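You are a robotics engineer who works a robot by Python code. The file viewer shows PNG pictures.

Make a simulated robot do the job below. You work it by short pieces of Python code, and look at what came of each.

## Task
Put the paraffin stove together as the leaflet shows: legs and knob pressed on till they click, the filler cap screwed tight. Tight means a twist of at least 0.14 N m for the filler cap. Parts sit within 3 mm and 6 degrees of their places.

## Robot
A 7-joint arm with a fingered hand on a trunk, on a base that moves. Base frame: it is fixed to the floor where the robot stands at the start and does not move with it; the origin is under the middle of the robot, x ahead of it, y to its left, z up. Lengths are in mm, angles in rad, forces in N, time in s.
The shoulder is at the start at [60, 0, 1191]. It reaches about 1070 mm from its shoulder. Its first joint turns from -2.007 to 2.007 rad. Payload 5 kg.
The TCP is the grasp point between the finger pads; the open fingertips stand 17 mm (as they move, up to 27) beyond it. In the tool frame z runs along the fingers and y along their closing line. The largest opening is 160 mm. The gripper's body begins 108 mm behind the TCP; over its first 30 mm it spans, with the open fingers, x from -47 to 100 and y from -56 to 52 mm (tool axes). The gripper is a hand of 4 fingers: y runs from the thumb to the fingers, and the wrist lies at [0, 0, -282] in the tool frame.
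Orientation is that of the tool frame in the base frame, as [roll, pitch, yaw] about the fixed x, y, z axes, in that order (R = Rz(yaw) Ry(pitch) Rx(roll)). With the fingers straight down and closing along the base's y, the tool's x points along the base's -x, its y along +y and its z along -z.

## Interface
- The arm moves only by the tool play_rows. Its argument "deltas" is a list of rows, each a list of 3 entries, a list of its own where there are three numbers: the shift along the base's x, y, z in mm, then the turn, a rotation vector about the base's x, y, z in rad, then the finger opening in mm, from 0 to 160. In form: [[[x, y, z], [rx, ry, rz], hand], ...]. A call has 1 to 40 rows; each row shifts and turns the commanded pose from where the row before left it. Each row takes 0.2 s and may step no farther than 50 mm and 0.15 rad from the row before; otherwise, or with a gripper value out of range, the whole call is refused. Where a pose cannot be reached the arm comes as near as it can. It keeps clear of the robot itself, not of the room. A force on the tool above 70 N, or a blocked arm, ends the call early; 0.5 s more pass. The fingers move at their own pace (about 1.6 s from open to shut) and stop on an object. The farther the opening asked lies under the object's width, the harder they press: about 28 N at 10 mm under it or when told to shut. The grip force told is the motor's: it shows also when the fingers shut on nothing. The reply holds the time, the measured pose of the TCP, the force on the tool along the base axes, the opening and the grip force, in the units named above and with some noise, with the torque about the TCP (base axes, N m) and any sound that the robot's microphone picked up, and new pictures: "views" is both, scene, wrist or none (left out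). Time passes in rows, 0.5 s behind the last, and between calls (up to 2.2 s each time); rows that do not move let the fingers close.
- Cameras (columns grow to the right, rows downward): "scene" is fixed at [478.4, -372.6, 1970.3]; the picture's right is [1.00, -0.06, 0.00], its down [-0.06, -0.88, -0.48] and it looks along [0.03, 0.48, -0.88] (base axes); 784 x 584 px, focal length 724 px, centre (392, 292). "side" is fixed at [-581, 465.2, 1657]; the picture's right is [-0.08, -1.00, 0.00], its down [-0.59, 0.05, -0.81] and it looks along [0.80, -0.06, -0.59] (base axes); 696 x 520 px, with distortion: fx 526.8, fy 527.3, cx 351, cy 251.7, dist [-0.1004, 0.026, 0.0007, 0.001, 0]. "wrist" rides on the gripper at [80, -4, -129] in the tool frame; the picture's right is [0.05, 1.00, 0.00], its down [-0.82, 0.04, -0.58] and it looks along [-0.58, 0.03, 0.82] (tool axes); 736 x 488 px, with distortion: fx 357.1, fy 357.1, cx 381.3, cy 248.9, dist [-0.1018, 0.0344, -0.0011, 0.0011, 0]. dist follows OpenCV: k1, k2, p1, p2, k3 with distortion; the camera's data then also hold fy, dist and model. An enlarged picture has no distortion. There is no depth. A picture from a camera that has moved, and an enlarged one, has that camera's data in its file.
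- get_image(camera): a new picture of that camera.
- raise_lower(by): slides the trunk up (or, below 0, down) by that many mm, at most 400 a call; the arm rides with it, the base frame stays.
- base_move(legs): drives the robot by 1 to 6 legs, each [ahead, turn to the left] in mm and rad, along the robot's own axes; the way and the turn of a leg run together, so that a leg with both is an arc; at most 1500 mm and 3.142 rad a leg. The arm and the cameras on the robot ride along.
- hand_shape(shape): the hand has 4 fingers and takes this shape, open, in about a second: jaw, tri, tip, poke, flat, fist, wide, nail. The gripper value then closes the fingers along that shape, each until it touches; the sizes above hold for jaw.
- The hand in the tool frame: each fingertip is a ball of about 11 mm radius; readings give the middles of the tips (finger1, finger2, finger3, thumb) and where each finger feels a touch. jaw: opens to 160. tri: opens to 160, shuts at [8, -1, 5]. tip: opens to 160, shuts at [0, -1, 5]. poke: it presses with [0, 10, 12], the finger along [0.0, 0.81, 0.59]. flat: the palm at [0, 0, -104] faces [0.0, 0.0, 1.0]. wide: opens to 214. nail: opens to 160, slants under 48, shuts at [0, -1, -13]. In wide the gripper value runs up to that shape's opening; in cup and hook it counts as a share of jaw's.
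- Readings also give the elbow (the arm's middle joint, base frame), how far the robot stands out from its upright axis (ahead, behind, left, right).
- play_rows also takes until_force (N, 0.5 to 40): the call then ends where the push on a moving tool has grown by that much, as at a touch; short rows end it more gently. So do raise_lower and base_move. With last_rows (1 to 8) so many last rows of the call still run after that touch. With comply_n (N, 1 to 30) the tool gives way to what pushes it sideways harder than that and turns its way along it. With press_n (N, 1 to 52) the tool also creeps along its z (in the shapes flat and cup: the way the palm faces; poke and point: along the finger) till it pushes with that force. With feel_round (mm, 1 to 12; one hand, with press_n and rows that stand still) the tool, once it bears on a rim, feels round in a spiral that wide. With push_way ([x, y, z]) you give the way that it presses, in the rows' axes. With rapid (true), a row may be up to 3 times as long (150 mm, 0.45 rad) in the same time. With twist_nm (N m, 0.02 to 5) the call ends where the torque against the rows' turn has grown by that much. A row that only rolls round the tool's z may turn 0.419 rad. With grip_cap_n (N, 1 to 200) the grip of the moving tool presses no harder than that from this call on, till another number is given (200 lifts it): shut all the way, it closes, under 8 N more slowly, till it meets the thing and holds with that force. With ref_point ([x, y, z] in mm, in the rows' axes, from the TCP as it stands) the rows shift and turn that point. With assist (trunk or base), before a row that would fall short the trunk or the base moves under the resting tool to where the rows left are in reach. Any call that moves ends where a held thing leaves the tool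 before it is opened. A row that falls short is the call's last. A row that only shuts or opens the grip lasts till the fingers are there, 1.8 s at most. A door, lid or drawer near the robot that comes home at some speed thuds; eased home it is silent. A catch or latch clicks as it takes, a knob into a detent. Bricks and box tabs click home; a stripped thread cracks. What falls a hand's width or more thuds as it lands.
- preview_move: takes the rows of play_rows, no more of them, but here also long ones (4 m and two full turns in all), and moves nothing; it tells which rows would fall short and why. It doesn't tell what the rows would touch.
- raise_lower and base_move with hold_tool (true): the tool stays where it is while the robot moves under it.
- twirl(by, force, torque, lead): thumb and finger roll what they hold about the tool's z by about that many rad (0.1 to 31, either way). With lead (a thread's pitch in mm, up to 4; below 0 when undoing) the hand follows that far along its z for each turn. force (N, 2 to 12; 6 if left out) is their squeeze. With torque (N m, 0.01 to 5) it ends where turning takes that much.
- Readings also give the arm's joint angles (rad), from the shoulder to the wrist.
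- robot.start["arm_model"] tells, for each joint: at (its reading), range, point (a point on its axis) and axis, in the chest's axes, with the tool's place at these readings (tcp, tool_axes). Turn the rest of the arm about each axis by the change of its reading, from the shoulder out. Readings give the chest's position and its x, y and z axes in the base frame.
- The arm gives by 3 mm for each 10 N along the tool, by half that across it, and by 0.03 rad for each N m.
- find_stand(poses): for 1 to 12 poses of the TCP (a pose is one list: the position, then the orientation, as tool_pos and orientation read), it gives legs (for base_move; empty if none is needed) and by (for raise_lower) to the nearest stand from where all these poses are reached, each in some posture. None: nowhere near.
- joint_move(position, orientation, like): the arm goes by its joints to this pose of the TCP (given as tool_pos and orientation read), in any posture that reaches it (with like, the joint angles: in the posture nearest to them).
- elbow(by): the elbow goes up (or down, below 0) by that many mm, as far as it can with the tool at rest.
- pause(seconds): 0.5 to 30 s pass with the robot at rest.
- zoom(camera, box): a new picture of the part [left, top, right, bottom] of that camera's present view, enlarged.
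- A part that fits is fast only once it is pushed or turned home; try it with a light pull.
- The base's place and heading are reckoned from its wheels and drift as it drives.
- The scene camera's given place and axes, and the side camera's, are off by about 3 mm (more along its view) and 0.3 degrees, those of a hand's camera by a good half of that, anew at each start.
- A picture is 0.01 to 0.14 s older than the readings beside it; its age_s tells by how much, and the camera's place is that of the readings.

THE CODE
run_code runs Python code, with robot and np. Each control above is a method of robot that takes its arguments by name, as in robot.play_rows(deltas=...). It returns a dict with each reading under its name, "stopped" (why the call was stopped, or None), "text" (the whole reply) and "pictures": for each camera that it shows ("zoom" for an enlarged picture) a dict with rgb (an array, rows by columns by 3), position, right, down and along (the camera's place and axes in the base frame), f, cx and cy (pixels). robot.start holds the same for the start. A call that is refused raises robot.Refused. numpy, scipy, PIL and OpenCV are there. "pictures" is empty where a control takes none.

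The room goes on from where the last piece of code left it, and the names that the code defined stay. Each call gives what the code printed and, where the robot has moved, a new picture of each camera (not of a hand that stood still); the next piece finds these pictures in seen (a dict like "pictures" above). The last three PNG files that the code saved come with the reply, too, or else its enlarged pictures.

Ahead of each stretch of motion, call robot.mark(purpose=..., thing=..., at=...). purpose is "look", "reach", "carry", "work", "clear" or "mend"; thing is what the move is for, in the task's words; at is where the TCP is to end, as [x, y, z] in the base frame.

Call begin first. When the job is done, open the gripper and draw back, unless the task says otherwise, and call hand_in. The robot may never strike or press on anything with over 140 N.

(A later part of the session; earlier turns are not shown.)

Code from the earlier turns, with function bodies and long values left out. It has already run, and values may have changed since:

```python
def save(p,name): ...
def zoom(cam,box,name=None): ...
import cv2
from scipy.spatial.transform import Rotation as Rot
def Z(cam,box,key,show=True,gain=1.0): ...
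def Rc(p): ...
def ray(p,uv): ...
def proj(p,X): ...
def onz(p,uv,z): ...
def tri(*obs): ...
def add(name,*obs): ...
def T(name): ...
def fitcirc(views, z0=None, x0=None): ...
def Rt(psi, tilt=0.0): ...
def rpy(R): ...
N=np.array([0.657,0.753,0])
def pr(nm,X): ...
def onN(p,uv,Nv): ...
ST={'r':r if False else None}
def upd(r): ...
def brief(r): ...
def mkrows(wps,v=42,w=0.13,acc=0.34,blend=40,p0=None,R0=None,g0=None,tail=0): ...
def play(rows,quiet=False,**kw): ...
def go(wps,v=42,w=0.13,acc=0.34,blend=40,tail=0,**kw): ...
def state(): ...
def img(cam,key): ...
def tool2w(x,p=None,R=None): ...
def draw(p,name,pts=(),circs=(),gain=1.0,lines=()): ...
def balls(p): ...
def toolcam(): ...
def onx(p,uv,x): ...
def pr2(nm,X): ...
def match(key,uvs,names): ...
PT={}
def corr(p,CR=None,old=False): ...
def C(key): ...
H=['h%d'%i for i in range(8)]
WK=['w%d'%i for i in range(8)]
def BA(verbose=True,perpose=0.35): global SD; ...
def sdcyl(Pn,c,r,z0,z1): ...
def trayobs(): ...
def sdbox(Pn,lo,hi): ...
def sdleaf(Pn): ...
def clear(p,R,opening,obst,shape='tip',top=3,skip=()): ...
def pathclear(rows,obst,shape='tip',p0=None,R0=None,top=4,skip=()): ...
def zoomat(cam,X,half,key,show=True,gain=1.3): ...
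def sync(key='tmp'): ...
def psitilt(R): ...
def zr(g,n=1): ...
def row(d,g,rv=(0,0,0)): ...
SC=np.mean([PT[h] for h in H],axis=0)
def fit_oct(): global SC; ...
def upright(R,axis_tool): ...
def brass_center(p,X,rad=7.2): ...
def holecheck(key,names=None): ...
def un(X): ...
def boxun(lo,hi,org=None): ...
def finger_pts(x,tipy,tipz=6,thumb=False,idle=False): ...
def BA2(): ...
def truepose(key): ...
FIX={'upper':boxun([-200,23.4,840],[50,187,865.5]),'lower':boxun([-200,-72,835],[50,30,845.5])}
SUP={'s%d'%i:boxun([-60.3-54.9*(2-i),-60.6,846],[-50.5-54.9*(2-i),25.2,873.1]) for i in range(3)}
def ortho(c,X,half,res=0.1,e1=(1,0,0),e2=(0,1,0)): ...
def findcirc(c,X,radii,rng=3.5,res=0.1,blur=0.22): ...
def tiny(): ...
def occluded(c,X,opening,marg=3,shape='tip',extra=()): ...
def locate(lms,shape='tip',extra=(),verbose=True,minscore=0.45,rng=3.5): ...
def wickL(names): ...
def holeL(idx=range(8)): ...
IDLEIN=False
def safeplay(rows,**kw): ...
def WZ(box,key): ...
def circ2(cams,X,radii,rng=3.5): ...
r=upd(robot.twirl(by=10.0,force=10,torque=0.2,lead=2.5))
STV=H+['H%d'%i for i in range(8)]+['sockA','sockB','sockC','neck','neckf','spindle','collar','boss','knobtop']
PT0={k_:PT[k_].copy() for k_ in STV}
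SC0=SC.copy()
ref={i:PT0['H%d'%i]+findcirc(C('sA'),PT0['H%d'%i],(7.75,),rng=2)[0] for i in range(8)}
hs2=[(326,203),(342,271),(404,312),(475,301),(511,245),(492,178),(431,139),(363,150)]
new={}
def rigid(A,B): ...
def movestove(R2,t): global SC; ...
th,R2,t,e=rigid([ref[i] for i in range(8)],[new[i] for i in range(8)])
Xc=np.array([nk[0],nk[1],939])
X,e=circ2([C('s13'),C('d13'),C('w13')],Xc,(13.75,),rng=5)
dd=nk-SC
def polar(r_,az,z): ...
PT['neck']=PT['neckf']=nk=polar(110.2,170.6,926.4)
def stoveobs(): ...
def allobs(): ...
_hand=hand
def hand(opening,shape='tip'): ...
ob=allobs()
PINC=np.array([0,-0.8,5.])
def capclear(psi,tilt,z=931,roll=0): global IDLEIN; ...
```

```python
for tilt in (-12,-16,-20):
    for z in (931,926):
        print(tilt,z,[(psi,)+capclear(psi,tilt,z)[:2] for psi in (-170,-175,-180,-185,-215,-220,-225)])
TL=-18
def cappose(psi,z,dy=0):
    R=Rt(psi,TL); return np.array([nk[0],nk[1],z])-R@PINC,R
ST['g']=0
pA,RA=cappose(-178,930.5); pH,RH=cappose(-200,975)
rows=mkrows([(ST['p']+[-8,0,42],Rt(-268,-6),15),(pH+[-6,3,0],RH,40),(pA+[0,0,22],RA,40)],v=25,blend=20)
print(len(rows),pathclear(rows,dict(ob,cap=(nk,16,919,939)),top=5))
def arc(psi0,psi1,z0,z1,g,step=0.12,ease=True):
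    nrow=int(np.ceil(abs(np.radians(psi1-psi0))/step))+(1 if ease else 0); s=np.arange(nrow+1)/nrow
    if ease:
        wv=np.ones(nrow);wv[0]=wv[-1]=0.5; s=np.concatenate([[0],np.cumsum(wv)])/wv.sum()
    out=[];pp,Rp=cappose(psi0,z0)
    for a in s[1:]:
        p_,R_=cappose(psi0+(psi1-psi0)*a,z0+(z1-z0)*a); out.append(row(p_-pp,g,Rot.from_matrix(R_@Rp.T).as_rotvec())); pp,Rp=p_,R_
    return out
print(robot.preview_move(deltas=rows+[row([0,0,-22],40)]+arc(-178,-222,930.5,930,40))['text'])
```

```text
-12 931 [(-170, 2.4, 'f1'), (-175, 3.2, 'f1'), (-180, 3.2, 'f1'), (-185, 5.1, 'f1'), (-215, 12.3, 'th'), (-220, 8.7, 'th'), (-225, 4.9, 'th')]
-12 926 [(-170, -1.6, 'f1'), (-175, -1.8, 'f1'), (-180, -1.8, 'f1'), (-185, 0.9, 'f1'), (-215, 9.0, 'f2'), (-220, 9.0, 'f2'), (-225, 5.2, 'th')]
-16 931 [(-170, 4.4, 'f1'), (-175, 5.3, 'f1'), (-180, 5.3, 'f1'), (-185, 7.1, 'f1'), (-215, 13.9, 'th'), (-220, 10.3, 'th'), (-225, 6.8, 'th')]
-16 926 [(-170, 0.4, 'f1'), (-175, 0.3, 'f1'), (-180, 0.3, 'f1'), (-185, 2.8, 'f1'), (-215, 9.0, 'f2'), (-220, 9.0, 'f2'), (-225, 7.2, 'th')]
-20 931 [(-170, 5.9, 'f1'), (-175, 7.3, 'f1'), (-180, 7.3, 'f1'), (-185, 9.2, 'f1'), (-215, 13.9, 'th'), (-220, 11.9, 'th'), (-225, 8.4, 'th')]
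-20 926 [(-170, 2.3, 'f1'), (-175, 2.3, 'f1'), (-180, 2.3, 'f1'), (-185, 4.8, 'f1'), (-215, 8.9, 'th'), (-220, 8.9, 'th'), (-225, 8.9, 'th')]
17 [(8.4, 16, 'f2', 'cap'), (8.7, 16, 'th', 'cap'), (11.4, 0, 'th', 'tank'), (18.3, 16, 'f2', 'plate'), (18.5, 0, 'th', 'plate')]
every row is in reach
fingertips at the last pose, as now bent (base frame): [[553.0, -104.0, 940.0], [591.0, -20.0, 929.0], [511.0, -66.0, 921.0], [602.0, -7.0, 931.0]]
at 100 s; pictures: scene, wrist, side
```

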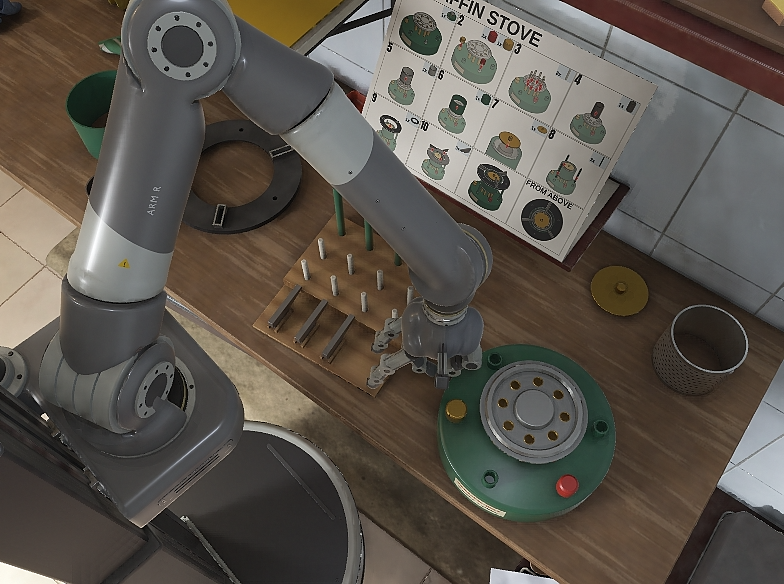

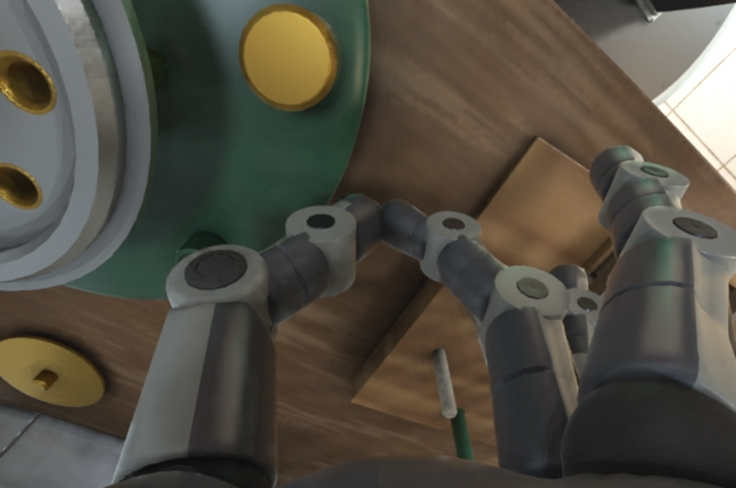

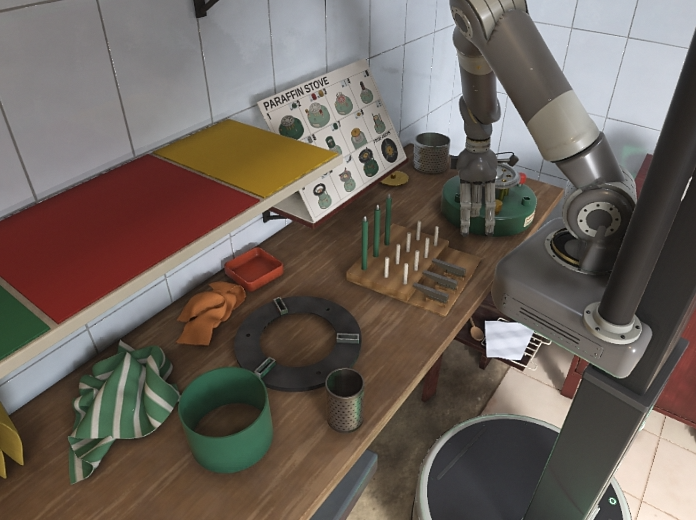

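```python
TL=-20; ZC=932.; PS0,PS1=-178,-226
pA,RA=cappose(PS0,ZC); pH,RH=cappose(-200,975)
rows=mkrows([(ST['p']+[-8,0,42],Rt(-268,-6),22),(pH+[-6,3,0],RH,40),(pA+[0,0,22],RA,40)],v=25,blend=20)
robot.mark(purpose='mend',thing='filler cap',at=[float(x) for x in pA])
t=robot.preview_move(deltas=rows+[row([0,0,-22],40)]+arc(PS0,PS1,ZC,ZC,40))['text']; print(t[:80])
if t.startswith('every'):
    r=play(rows)
    def stoveL():
        L=holeL()
        for s in ('sockA','sockB','sockC'): L[s]=(PT[s],(7,11.2))
        return L
    locate(stoveL()); print(ST['p']-pA,psitilt(ST['R']))
    c=WZ([300,130,470,260],'w11'); Xc=np.array([nk[0],nk[1],938.8]); q=zoomat('side',nk,28,'d7',show=False)
    X,e=circ2([c,C('d7')],Xc,(13.75,)); print('cap',X-Xc,e)
    draw(C('d7'),'b.png',circs=[(Xc,13.75),(Xc-[0,0,19.5],16),(nk-[0,0,22],11)],gain=1.5)
```

```text
every row is in reach
fingertips at the last pose, as now bent (base frame): [[5
t 104.2 pos [593.6, -16.1, 958.9] psi -177.9 z [ 0.34  0.01 -0.94] F [-0.6, 0.3, -0.9] M [0.02, -0.01, 0.02] w 39.2 ff 0.1 stop None
    fingertips: [[29.7, 122.6, -12.5], [-0.1, 30.5, 5.5], [-30.9, 125.2, -15.5], [0.0, -32.8, 3.6]]
    joint angles: [0.442, 0.22, -0.225, 2.478, 0.365, 0.126, 1.162]
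    joints allow a turn about the tool's z of: [2.967, -5.585]
    stops so far: 1
locate [ 0.72  2.08 -0.11  0.45 -0.35 -0.93] [('H0', 0.92, 0.04), ('H1', 0.93, 0.14), ('sockA', 0.56, 0.09), ('sockB', 0.68, 0.15)]
[ 1.3   3.37 22.18] (np.float64(-177.79067352831282), np.float64(-19.980396396822503), np.float64(0.25224786046869024))
  d [0.1 0.1] 0.78  d [0.2 0. ] 0.75cap [0.1  0.07 0.06] [0.03, 0.03]
at 104 s; pictures: scene, wrist, side, t.png, b.png
```

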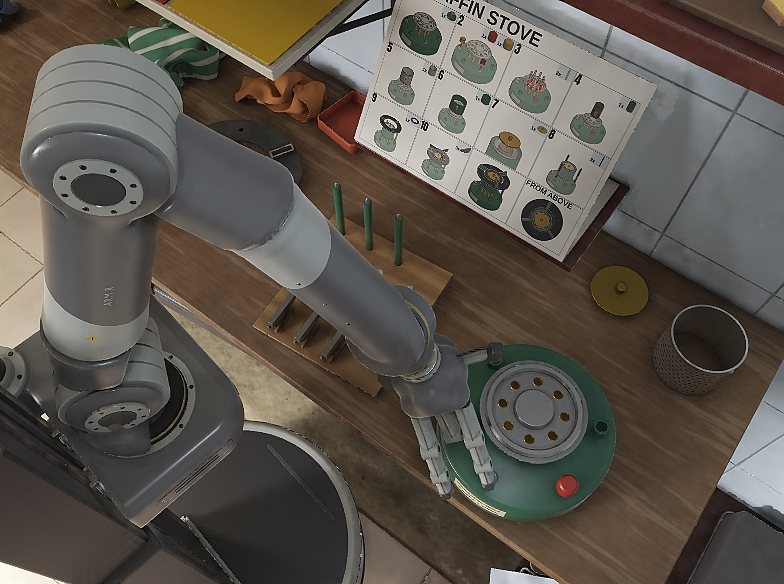

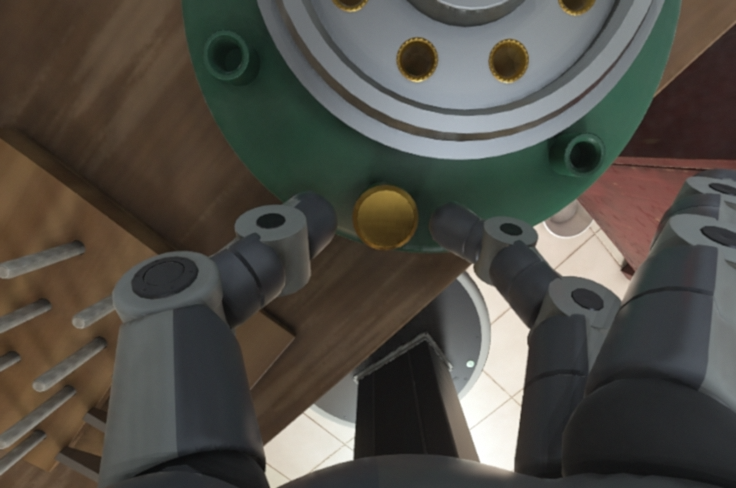

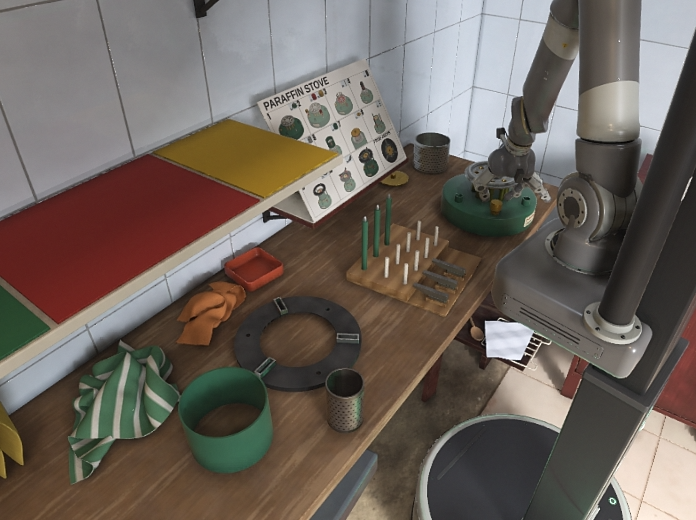

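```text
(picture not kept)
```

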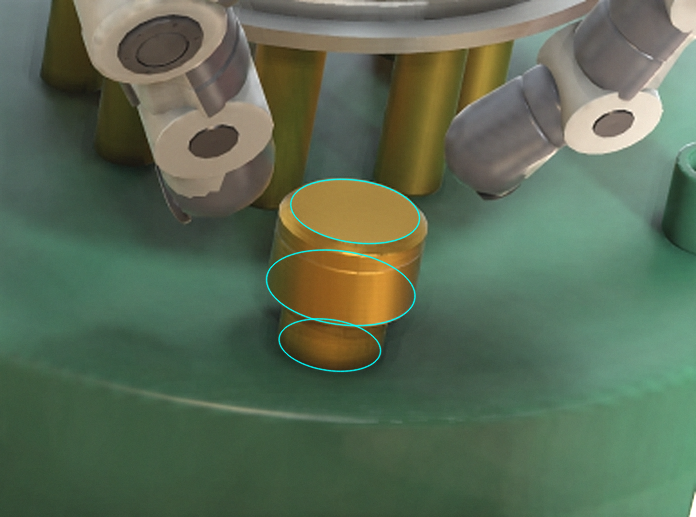

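```python
PINC=np.array([0,-0.2,5.]); pA,RA=cappose(PS0,ZC)
robot.mark(purpose='work',thing='filler cap',at=[float(x) for x in pA])
r=go([(pA+[0,0,14],RA,40),(pA,RA,39)],v=8,acc=0.6,blend=4,quiet=True)
def caperr(psi,z):
    locate(stoveL(),verbose=False); p_,R_=cappose(psi,z); return ST['p']-p_
e=caperr(PS0,ZC); print('err',e)
r=play([row(-e,36)]+zr(22,1),grip_cap_n=16)
r=play(arc(PS0,PS1,ZC,ZC-1.0,22),twist_nm=0.2)
print('err',caperr(PS1,ZC-1),psitilt(ST['R']))
def capstate(show=True):
    q=zoomat('side',nk,28,'d7',show=False); c=WZ([300,150,470,280],'w11'); Xc=np.array([nk[0],nk[1],CZ[-1]])
    X,e=circ2([c,C('d7')],Xc,(13.75,),rng=5); CZ.append(X[2]); print(' cap',(X-[nk[0],nk[1],0]),e)
    if show: draw(C('d7'),'b.png',circs=[(X,13.75),(X-[0,0,19.5],16),(nk-[0,0,22],11)],gain=1.5)
CZ=[938.8]; capstate()
```

```text
err [-0.51 -0.2   0.1 ]
t 107.1 pos [593.0, -17.7, 935.9] psi -178.4 z [ 0.34  0.01 -0.94] F [-0.9, 2.0, 0.1] M [0.06, 0.01, 0.05] w 28.9 ff 16.1 stop None
    fingertips: [[30.6, 103.8, 1.6], [0.6, 22.1, 4.4], [-29.9, 108.8, -1.7], [0.4, -26.6, 4.0]]
    touch: [-, [-0.4, 15.7, 3.8], -, [0.3, -17.3, 3.6]]
    joint angles: [0.637, 0.279, -0.033, 2.487, 0.457, 0.037, 1.103]
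    joints allow a turn about the tool's z of: [2.967, -5.934]
    stops so far: 1
t 109.1 pos [593.5, -15.5, 935.8] psi 133.8 z [ 0.24 -0.24 -0.94] F [-3.0, 2.8, -0.2] M [0.06, 0.02, 0.03] w 27.9 ff 16.1 stop None
    fingertips: [[30.1, 108.1, -0.6], [0.6, 22.1, 4.4], [-29.1, 103.7, 1.0], [0.4, -26.6, 4.0]]
    touch: [-, [0.2, 14.5, 4.9], -, [0.5, -17.0, 3.2]]
    joint angles: [-0.44, 0.579, -1.007, 2.374, 0.564, 0.354, 1.937]
    joints allow a turn about the tool's z of: [1.92, -6.283]
    stops so far: 1
err [ 0.76 -0.03  0.32] (np.float64(133.81498913415663), np.float64(-19.816748246916845), np.float64(-0.4386099180064969))
  d [0.  0.1] 0.9  d [-0.1  0.2] 0.79 cap [ -0.     0.13 938.73] [0.02, 0.02]
at 109 s; pictures: scene, wrist, side, t.png, b.png
```

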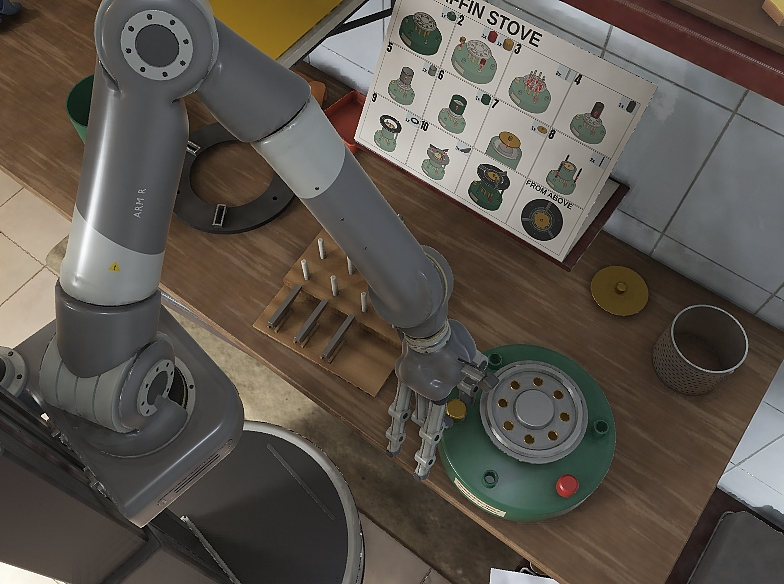

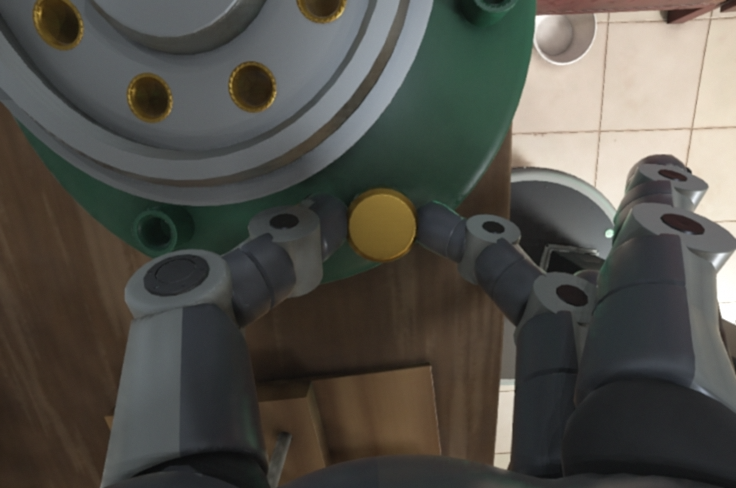

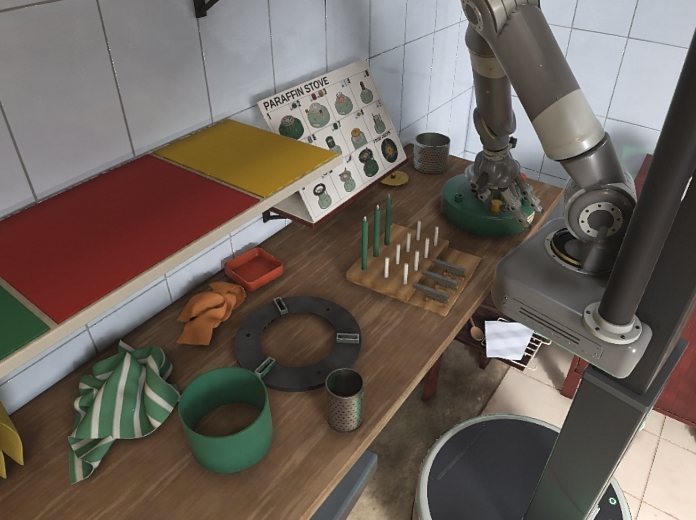

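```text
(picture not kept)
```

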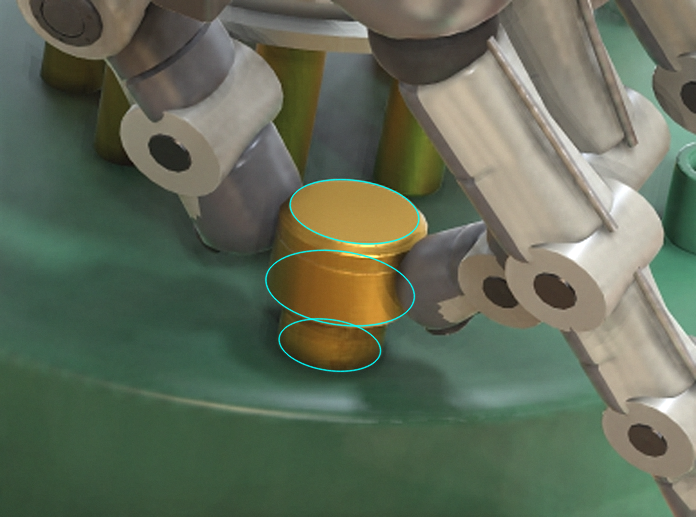

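```python
def back(psi_from,z_from,tl_from):
    # return stroke with open fingers, ending at PS0/TL, including the pose correction
    global TL
    nrow=7; wv=np.ones(nrow);wv[0]=wv[-1]=0.5; s=np.cumsum(wv)/wv.sum(); out=[]
    def pose(a):
        R=Rt(psi_from+(PS0-psi_from)*a,tl_from+(TL-tl_from)*a); return np.array([nk[0],nk[1],z_from+(ZC-z_from)*a])-R@PINC,R
    pp,Rp=pose(0); e=ST['p']-pp; a0=0
    for a in s:
        p_,R_=pose(a); out.append(row(p_-pp-e*(a-a0),39,Rot.from_matrix(R_@Rp.T).as_rotvec())); pp,Rp,a0=p_,R_,a
    return out
def stroke(tl_from=None):
    psi=psitilt(ST['R'])[0]%360-360; tl=psitilt(ST['R'])[1]; zf=tool2w(PINC)[2]
    play(zr(39,1)+back(psi,zf,tl),quiet=True)
    e=caperr(PS0,ZC)
    r=play([row(-e*0.8,36)]+zr(22,1),quiet=True); F0=r['contact_force'];M0=r['moment']
    r=play(arc(PS0,PS1,ZC,ZC-0.8,22),twist_nm=0.2,quiet=True)
    locate(stoveL(),verbose=False)
    print('e',e.round(1),'F0',F0,'F',r['contact_force'],'M',r['moment'],'ff',r['finger_force'],'psi %.1f'%psitilt(ST['R'])[0],'q',r['joint angles'][:3],r.get('touch'),r.get('heard'),end=''); capstate(False)
    return r
def stovecheck():
    q=zoomat('scene',SC,70,'s12',show=False); o=[]
    for i in range(8):
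        d,s=findcirc(C('s12'),PT['H%d'%i],(7.75,),rng=4)
        if s>0.6: o.append(d[:2])
    return np.round(np.median(o,axis=0),2) if o else None
print('stove',stovecheck())
TL=-14; PS1=-223
for i in range(3):
    r=stroke()
    if r['stopped']: break
print('stove',stovecheck()); capstate()
```

```text
stove [ 0.  -0.3]
e [-0.2 -0.8 -0.3] F0 [0.1, 1.2, 0.6] F [-1.5, 3.9, -0.4] M [0.0, 0.02, 0.03] ff 16.2 psi 137.0 q [-0.271, 0.504, -0.897] [None, [1.5, 14.6, 5.9], None, [0.6, -17.0, 2.7]] None  d [0.1 0.1] 0.84  d [-0.8  0.3] 0.77 cap [ -0.05   0.1  938.3 ] [0.1, 0.1]
e [-0.  -0.6  0.9] F0 [0.1, 1.3, -0.6] F [0.5, 0.4, 0.4] M [0.02, -0.01, 0.05] ff 15.0 psi 136.9 q [-0.269, 0.499, -0.885] [None, [-0.3, 13.9, 4.9], None, [1.6, -16.8, 4.5]] None  d [ 0.2 -0.1] 0.84  d [-0.4  0.2] 0.76 cap [  0.13  -0.03 937.98] [0.01, 0.01]
e [-0.1 -1.1 -0.1] F0 [-0.5, 1.8, -0.6] F [0.8, 1.4, 0.2] M [-0.03, -0.04, 0.06] ff 14.2 psi 136.9 q [-0.262, 0.501, -0.885] [None, [0.8, 14.3, 5.1], None, [-1.4, -16.2, 3.7]] None  d [0.2 0.1] 0.83  d [-0.4  0.1] 0.78 cap [  0.08   0.04 937.73] [0.13, 0.13]
stove [ 0.  -0.4]
  d [0.2 0.1] 0.83  d [ 0.  -0.1] 0.78 cap [  0.14  -0.01 937.69] [0.13, 0.13]
at 128 s; pictures: scene, wrist, side, t.png, b.png
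```

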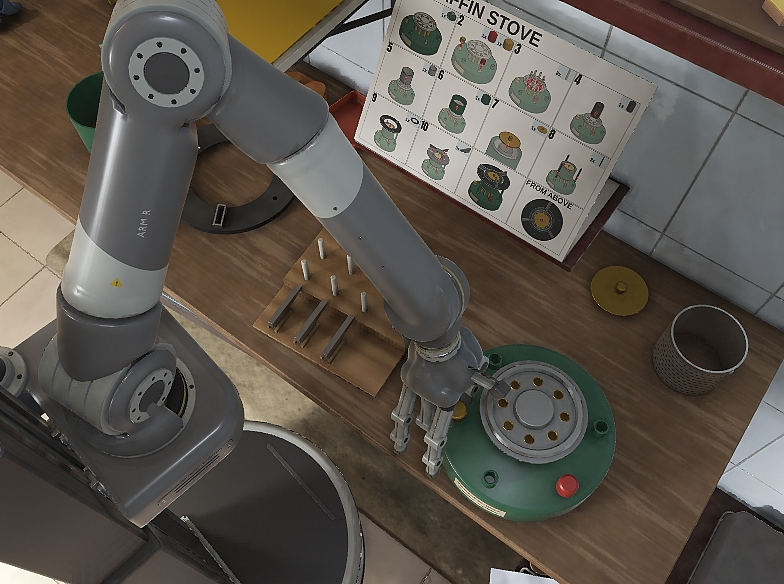

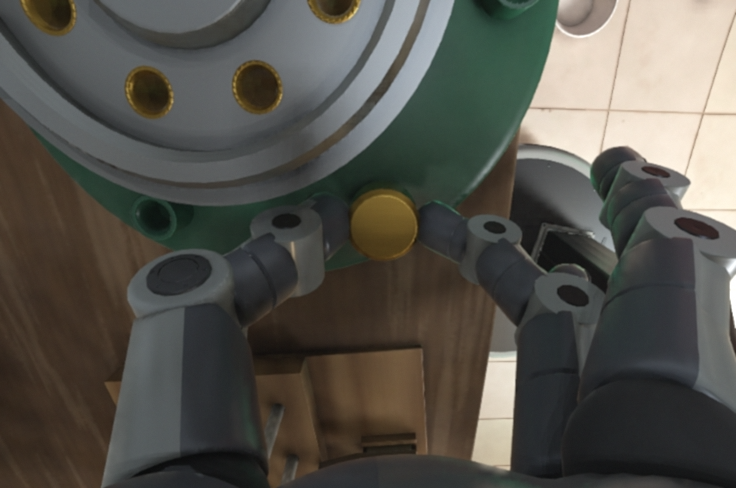

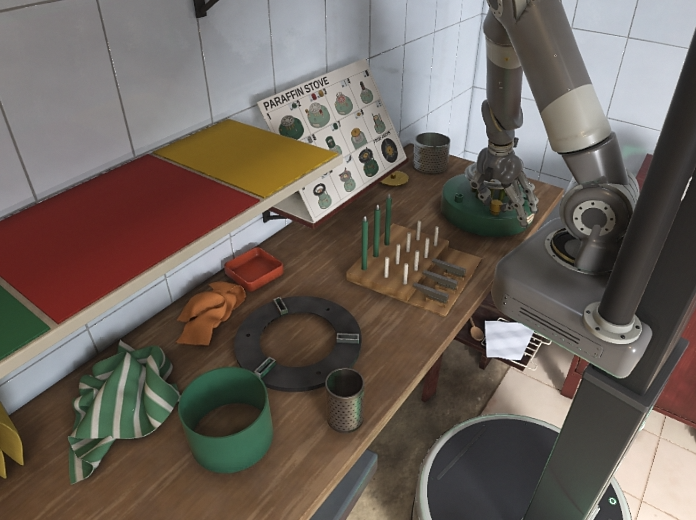

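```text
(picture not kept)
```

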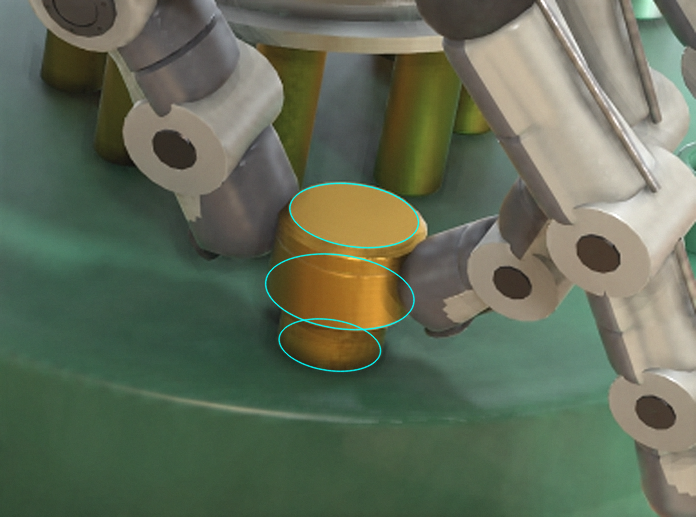

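```python
for i in range(7):
    ZC=max(CZ[-1]-6.6,929.0)
    r=stroke()
    if r['stopped'] or r['moment'][2]>0.12 or CZ[-2]-CZ[-1]<0.05: break
print('stove',stovecheck()); capstate()
```

```text
e [-1.2 -0.5  1.1] F0 [0.1, 2.2, 0.5] F [-0.4, 2.9, -0.2] M [0.0, 0.01, 0.04] ff 13.7 psi 137.2 q [-0.262, 0.504, -0.881] [None, [-0.2, 16.0, 4.7], None, [2.2, -16.6, 2.4]] None  d [0.1 0. ] 0.83  d [-0.2  0. ] 0.75 cap [  0.04  -0.03 937.56] [0.06, 0.06]
e [-0.6 -0.8  0.7] F0 [-0.8, 2.1, -1.3] F [0.4, 2.8, -1.3] M [0.04, 0.01, 0.02] ff 14.3 psi 136.7 q [-0.262, 0.503, -0.881] [None, [0.4, 14.9, 5.1], None, [-0.8, -16.8, 2.8]] None  d [0.2 0. ] 0.84  d [-0.2  0. ] 0.77 cap [  0.12  -0.04 937.39] [0.08, 0.08]
e [-0.1 -0.8 -0.5] F0 [0.4, 1.6, -1.0] F [-0.7, 4.8, 0.2] M [0.0, 0.0, 0.06] ff 16.5 psi 137.2 q [-0.243, 0.492, -0.862] [None, [0.2, 14.5, 5.2], None, [1.4, -17.1, 4.3]] None  d [0.1 0. ] 0.83  d [-0.4  0.1] 0.78 cap [  0.02  -0.01 937.15] [0.06, 0.06]
e [-0.3 -0.  -0.2] F0 [0.0, 1.7, 0.2] F [0.0, 3.8, -0.1] M [0.03, 0.01, 0.04] ff 15.7 psi 137.0 q [-0.248, 0.501, -0.869] [None, [0.1, 13.6, 4.1], None, [-1.0, -17.4, 2.8]] None  d [ 0.1 -0.1] 0.84  d [-0.6  0.1] 0.76 cap [ -0.01  -0.08 936.81] [0.06, 0.06]
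e [-0.4 -0.5  0.1] F0 [0.7, 1.9, 0.3] F [0.2, 2.6, 0.8] M [0.02, 0.01, 0.05] ff 15.1 psi 137.1 q [-0.26, 0.504, -0.883] [None, [-1.1, 15.0, 5.1], None, [-0.4, -17.6, 4.7]] None  d [0.2 0.1] 0.84  d [-0.6  0.1] 0.76 cap [  0.05   0.01 936.47] [0.17, 0.17]
e [-0.8 -1.2  0.1] F0 [-0.9, 3.0, -0.7] F [0.4, 4.0, -0.5] M [0.01, -0.02, 0.03] ff 15.6 psi 137.0 q [-0.246, 0.499, -0.869] [None, [1.3, 15.0, 4.8], None, [1.6, -17.2, 4.1]] None  d [0.1 0.1] 0.84  d [-0.3 -0.1] 0.78 cap [ -0.    -0.03 936.34] [0.17, 0.17]
e [-0.7 -0.2 -0.2] F0 [-0.4, 1.6, 0.7] F [0.2, 4.3, -0.7] M [0.03, -0.02, 0.05] ff 16.2 psi 137.0 q [-0.253, 0.503, -0.871] [None, [-0.9, 14.8, 5.2], None, [1.1, -17.7, 4.2]] None  d [0.2 0. ] 0.84  d [-0.5  0. ] 0.78 cap [  0.07  -0.08 936.04] [0.15, 0.15]
stove [ 0.  -0.4]
  d [0.2 0. ] 0.84  d [ 0.  -0.2] 0.77 cap [  0.14  -0.11 936.  ] [0.13, 0.13]
at 175 s; pictures: scene, wrist, side, t.png, b.png
```

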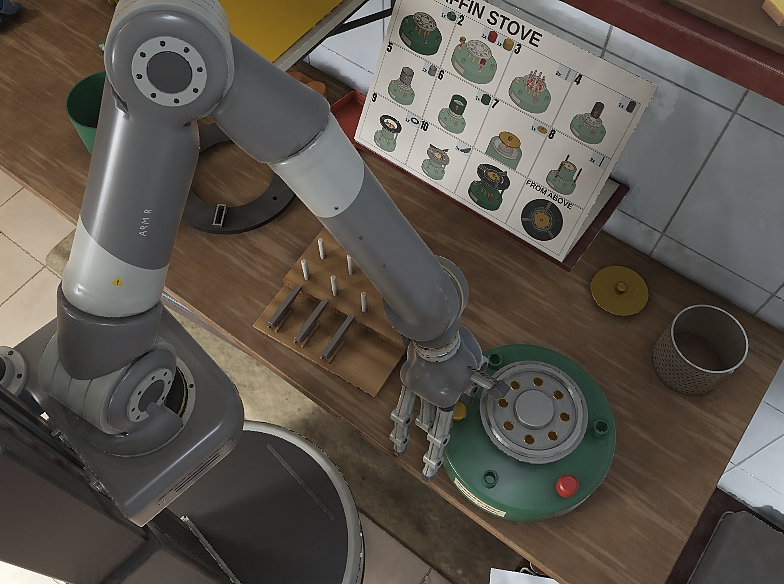

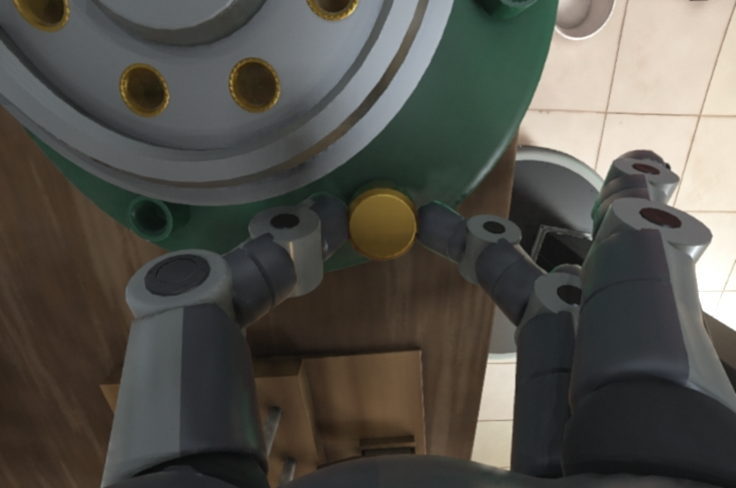

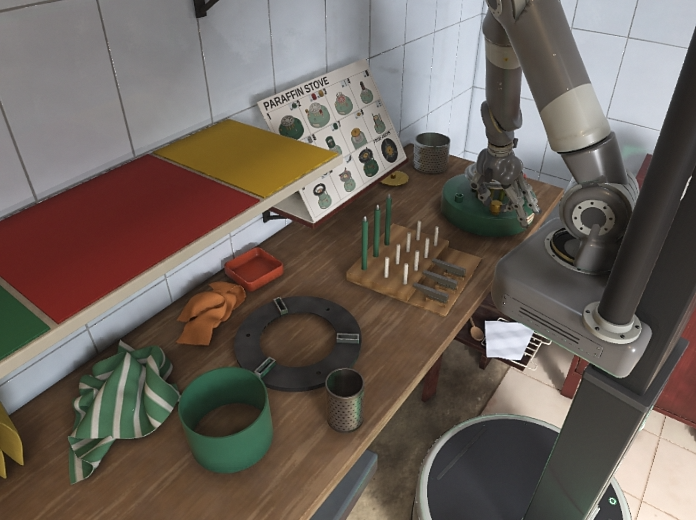

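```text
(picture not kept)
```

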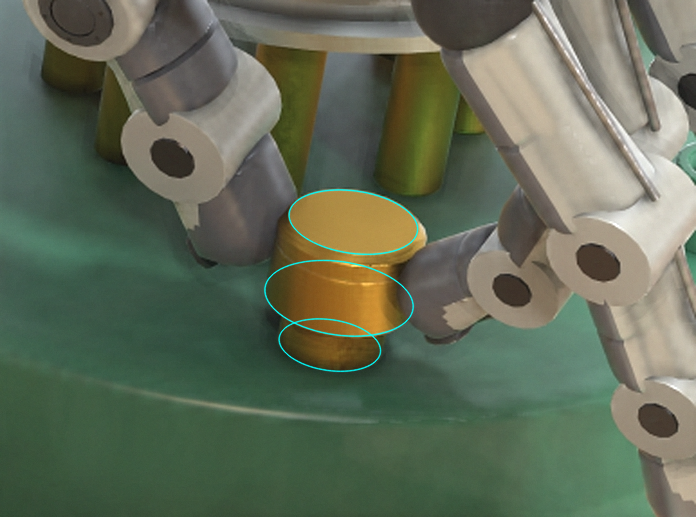

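```python
for i in range(8):
    ZC=CZ[-1]-6.4
    if ZC<929: TL=-20; PS0=-181; PS1=-226
    r=stroke()
    if r['stopped'] or r['moment'][2]>0.11 or CZ[-3]-CZ[-1]<0.12: break
print('stove',stovecheck()); capstate()
```

```text
e [-0.7 -1.4 -0.7] F0 [0.2, 1.5, -1.0] F [0.1, 2.8, 0.1] M [0.03, -0.04, 0.03] ff 15.7 psi 137.2 q [-0.25, 0.503, -0.871] [None, [0.8, 14.7, 4.1], None, [1.2, -16.2, 3.4]] None  d [0.1 0.2] 0.84  d [-0.1 -0.1] 0.76 cap [  0.02   0.04 935.99] [0.18, 0.18]
stove [ 0.   -0.45]
  d [0.1 0.2] 0.84  d [-0.1 -0.1] 0.76 cap [  0.02   0.04 935.97] [0.18, 0.18]
at 181 s; pictures: scene, wrist, side, t.png, b.png
```

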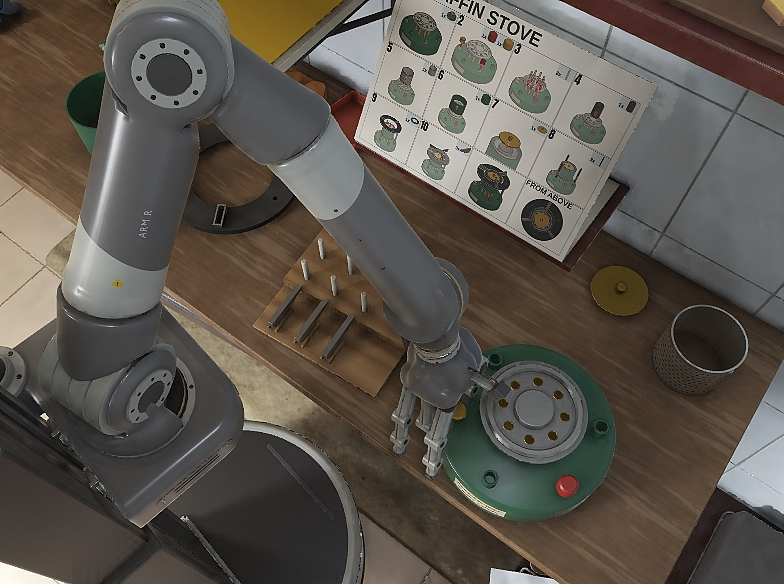

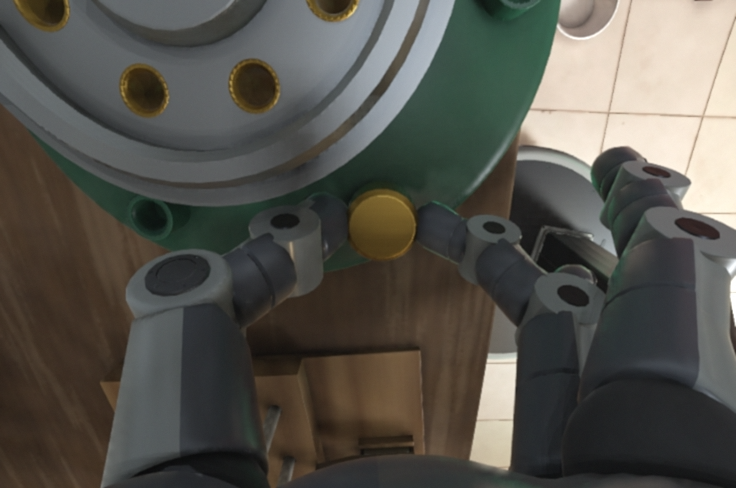

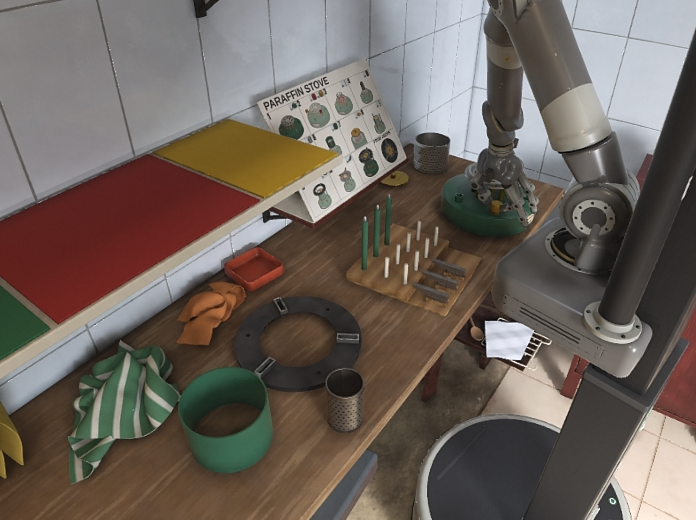

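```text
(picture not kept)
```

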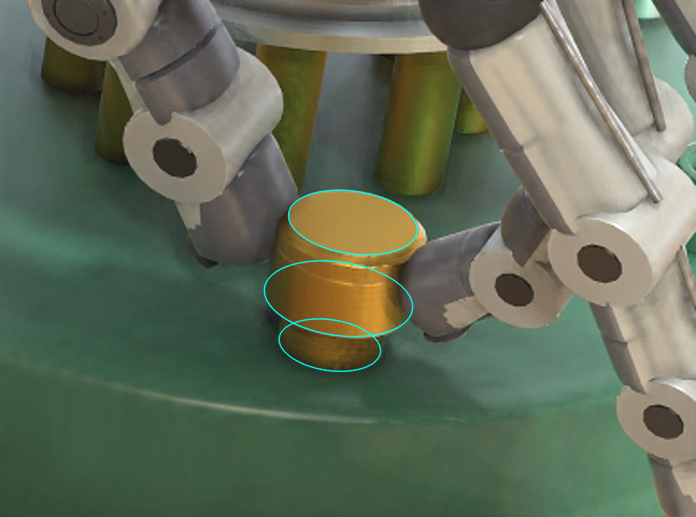

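```python
def capedge():
    q=zoomat('side',nk,28,'d7',show=False); c=C('d7'); im=np.asarray(q['rgb']).astype(np.float32)
    d=np.array(c['position'])-nk; a0=np.arctan2(d[1],d[0]); zs=np.arange(908,922,0.05); prof=[]
    for z in zs:
        a=a0+np.linspace(-0.5,0.5,25); X=np.stack([nk[0]+16*np.cos(a),nk[1]+16*np.sin(a),0*a+z],1); uv=(proj(c,X)-0.5).astype(np.float32)
        prof.append(cv2.remap(im,uv[None,:,0],uv[None,:,1],cv2.INTER_LINEAR)[0].sum(1).mean())
    g=np.gradient(cv2.GaussianBlur(np.array(prof)[:,None],(0,0),4).ravel()); return round(float(zs[g.argmax()]),2)
E=[capedge()]; print(E)
for i in range(6):
    ZC=CZ[-1]-6.4
    if ZC<929: TL=-20; PS0=-181; PS1=-226
    r=stroke(); E.append(capedge())
    if r['stopped'] or r['moment'][2]>0.11 or (len(E)>2 and E[-3]-E[-1]<0.15): break
print(E,'stove',stovecheck()); capstate()
```

```text
[916.0]
e [0.  0.3 0.3] F0 [0.0, 2.7, 0.2] F [2.0, 3.2, 1.5] M [-0.01, -0.02, 0.06] ff 15.6 psi 136.7 q [-0.23, 0.494, -0.848] [None, [-1.5, 14.5, 4.5], None, [0.1, -17.9, 3.8]] None  d [0.2 0. ] 0.84  d [-0.5  0. ] 0.77 cap [  0.07  -0.07 935.67] [0.15, 0.15]
e [-1.3  0.2  1. ] F0 [-0.2, 2.3, -0.6] F [-2.9, 3.1, 0.0] M [0.04, 0.02, 0.0] ff 16.5 psi 137.5 q [-0.222, 0.496, -0.845] [None, [1.0, 14.4, 3.8], None, [-0.1, -16.9, 4.9]] None  d [0.1 0. ] 0.82  d [-0.4 -0.1] 0.76 cap [ -0.01  -0.1  935.48] [0.15, 0.15]
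e [ 0.1 -1.4 -1. ] F0 [-0.3, 2.9, -0.5] F [1.0, 2.0, 0.0] M [0.0, 0.01, 0.05] ff 16.1 psi 136.8 q [-0.251, 0.506, -0.871] [None, [-0.5, 15.4, 4.9], None, [0.9, -16.8, 4.1]] None  d [0.1 0. ] 0.84  d [-0.5  0. ] 0.75 cap [ -0.01  -0.06 935.23] [0.13, 0.13]
e [-0.2  0.5  0.4] F0 [0.0, 3.5, -0.7] F [0.5, 3.3, -0.3] M [0.07, -0.01, 0.0] ff 15.4 psi 133.8 q [-0.436, 0.593, -1.004] [None, [0.6, 14.2, 4.0], None, [1.4, -16.9, 4.1]] None  d [0.  0.2] 0.91  d [-0.3  0. ] 0.79 cap [ -0.08   0.07 935.14] [0.15, 0.15]
e [-0.4 -0.2 -0.5] F0 [-1.2, 2.5, -0.1] F [-3.2, 1.3, 1.1] M [-0.03, 0.06, 0.04] ff 15.8 psi 133.9 q [-0.421, 0.576, -0.981] [None, [0.7, 15.1, 6.4], None, [1.1, -17.5, 4.3]] None  d [0. 0.] 0.91  d [-0.5  0. ] 0.79 cap [ -0.08  -0.06 934.91] [0.1, 0.1]
e [-0.4 -0.5 -0.2] F0 [0.3, 2.6, -0.1] F [-2.7, 0.7, -0.4] M [-0.02, 0.03, 0.0] ff 15.9 psi 134.3 q [-0.419, 0.578, -0.981] [None, [0.9, 14.1, 5.7], None, [0.1, -16.8, 3.4]] None  d [0.1 0.1] 0.91  d [-0.5  0. ] 0.77 cap [ -0.01  -0.02 934.66] [0.17, 0.17]
[916.0, 915.8, 915.55, 915.35, 915.05, 914.85, 914.6] stove [ 0.   -0.55]
  d [0.  0.1] 0.91  d [-0.1 -0.1] 0.77 cap [ -0.04  -0.   934.66] [0.11, 0.11]
at 221 s; pictures: scene, wrist, side, t.png, b.png
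```

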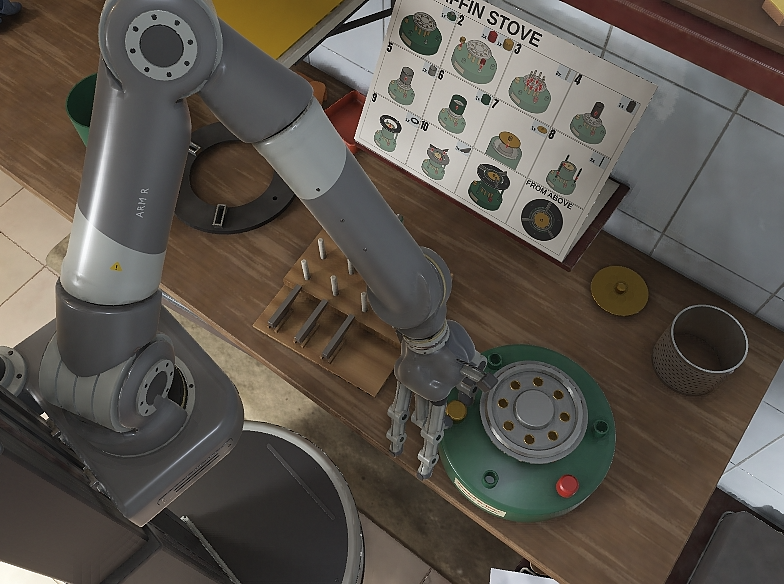

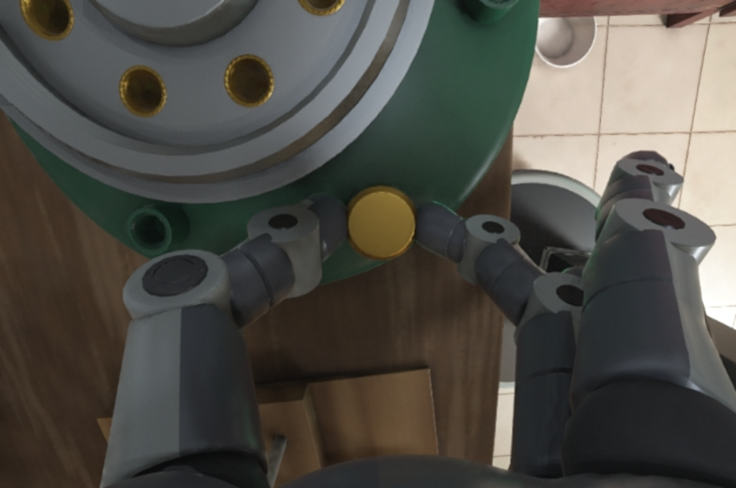

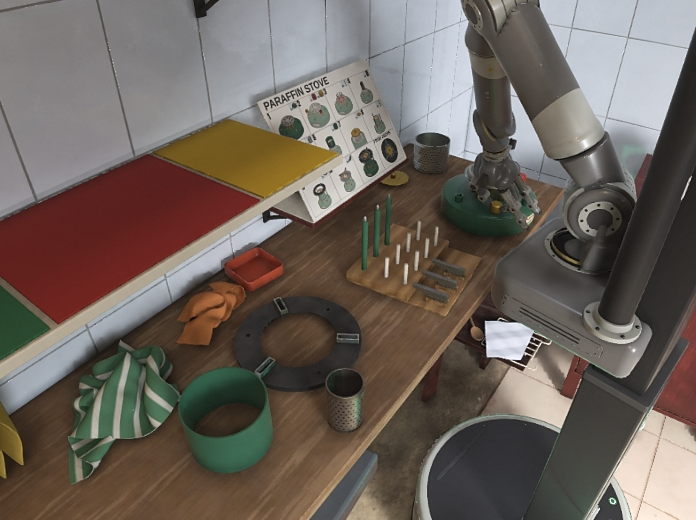

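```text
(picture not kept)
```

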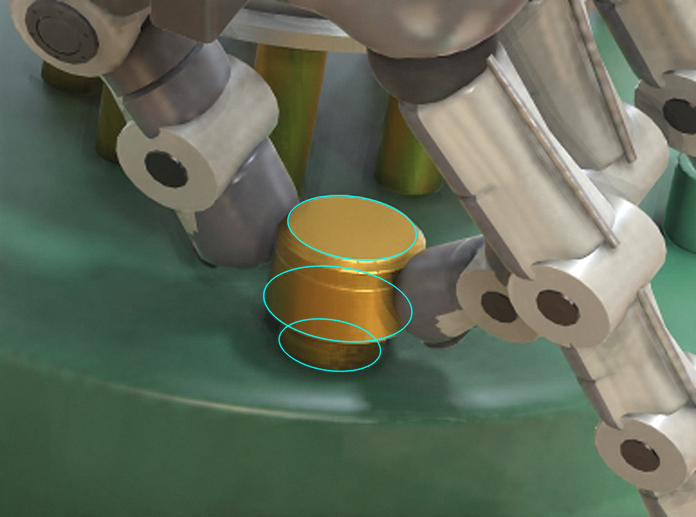

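```python
for i in range(10):
    ZC=CZ[-1]-6.2
    if ZC<926.5: PS0=-186; PS1=-227
    r=stroke(); E.append(capedge())
    if r['stopped'] or r['moment'][2]>0.11 or (E[-3]-E[-1]<0.15): break
print(E,'stove',stovecheck()); capstate()
```

```text
e [-0.1 -1.1 -0.1] F0 [-0.7, -0.9, -0.3] F [-2.2, 1.4, 0.6] M [-0.01, 0.0, 0.02] ff 15.9 psi 133.6 q [-0.442, 0.599, -1.005] [None, [0.6, 15.0, 5.2], None, [-0.1, -16.5, 4.5]] None  d [0. 0.] 0.91  d [-0.5  0. ] 0.77 cap [ -0.08  -0.06 934.43] [0.1, 0.1]
e [ 0.1 -0.1 -0.6] F0 [-1.3, 1.2, -0.5] F [0.3, 1.5, 0.1] M [0.01, -0.03, 0.01] ff 16.5 psi 134.1 q [-0.433, 0.593, -1.0] [None, [0.0, 15.4, 3.2], None, [0.0, -16.8, 3.0]] None  d [-0.1  0.1] 0.91  d [-0.6  0. ] 0.78 cap [ -0.19  -0.01 934.22] [0.15, 0.15]
e [-1.1  0.2  0.2] F0 [1.3, -0.3, -0.5] F [-0.1, 4.2, 0.8] M [0.0, 0.0, 0.05] ff 16.2 psi 134.1 q [-0.428, 0.585, -0.993] [None, [1.0, 14.7, 4.9], None, [0.2, -16.9, 4.0]] None  d [-0.2  0.1] 0.9  d [-0.7  0. ] 0.77 cap [ -0.29  -0.01 934.02] [0.15, 0.15]
e [-0.7  0.1  0.6] F0 [-0.1, 1.4, -0.8] F [1.5, 1.2, 0.0] M [0.02, -0.03, 0.02] ff 15.6 psi 134.2 q [-0.421, 0.585, -0.986] [None, [-1.2, 14.6, 3.4], None, [0.0, -16.9, 3.0]] None  d [0.  0.1] 0.91  d [-0.6  0.1] 0.78 cap [ -0.09   0.02 933.74] [0.12, 0.12]
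e [-0.9  0.1  0.2] F0 [0.3, 1.5, 0.1] F [-1.4, 3.4, 0.1] M [0.04, 0.04, 0.07] ff 16.4 psi 133.7 q [-0.414, 0.579, -0.976] [None, [0.6, 14.1, 5.1], None, [1.5, -16.5, 3.9]] None  d [-0.1 -0.1] 0.91  d [-0.7  0. ] 0.78 cap [ -0.18  -0.13 933.45] [0.08, 0.08]
e [-0.3  0.3 -0.6] F0 [-1.1, 0.4, 0.2] F [-1.1, 0.2, 0.3] M [0.02, 0.01, 0.2] ff 15.4 psi 134.4 q [-0.422, 0.585, -0.977] [None, [1.3, 14.9, 5.0], None, [0.2, -16.3, 3.2]] None  d [ 0.  -0.1] 0.91  d [-0.5 -0.1] 0.78 cap [ -0.08  -0.17 933.22] [0.1, 0.1]
[916.0, 915.8, 915.55, 915.35, 915.05, 914.85, 914.6, 914.4, 914.1, 913.9, 913.65, 913.4, 913.2] stove [ 0.  -0.6]
  d [-0.1 -0.1] 0.91  d [-0.1 -0.3] 0.78 cap [ -0.13  -0.19 933.26] [0.09, 0.09]
at 262 s; pictures: scene, wrist, side, t.png, b.png
```

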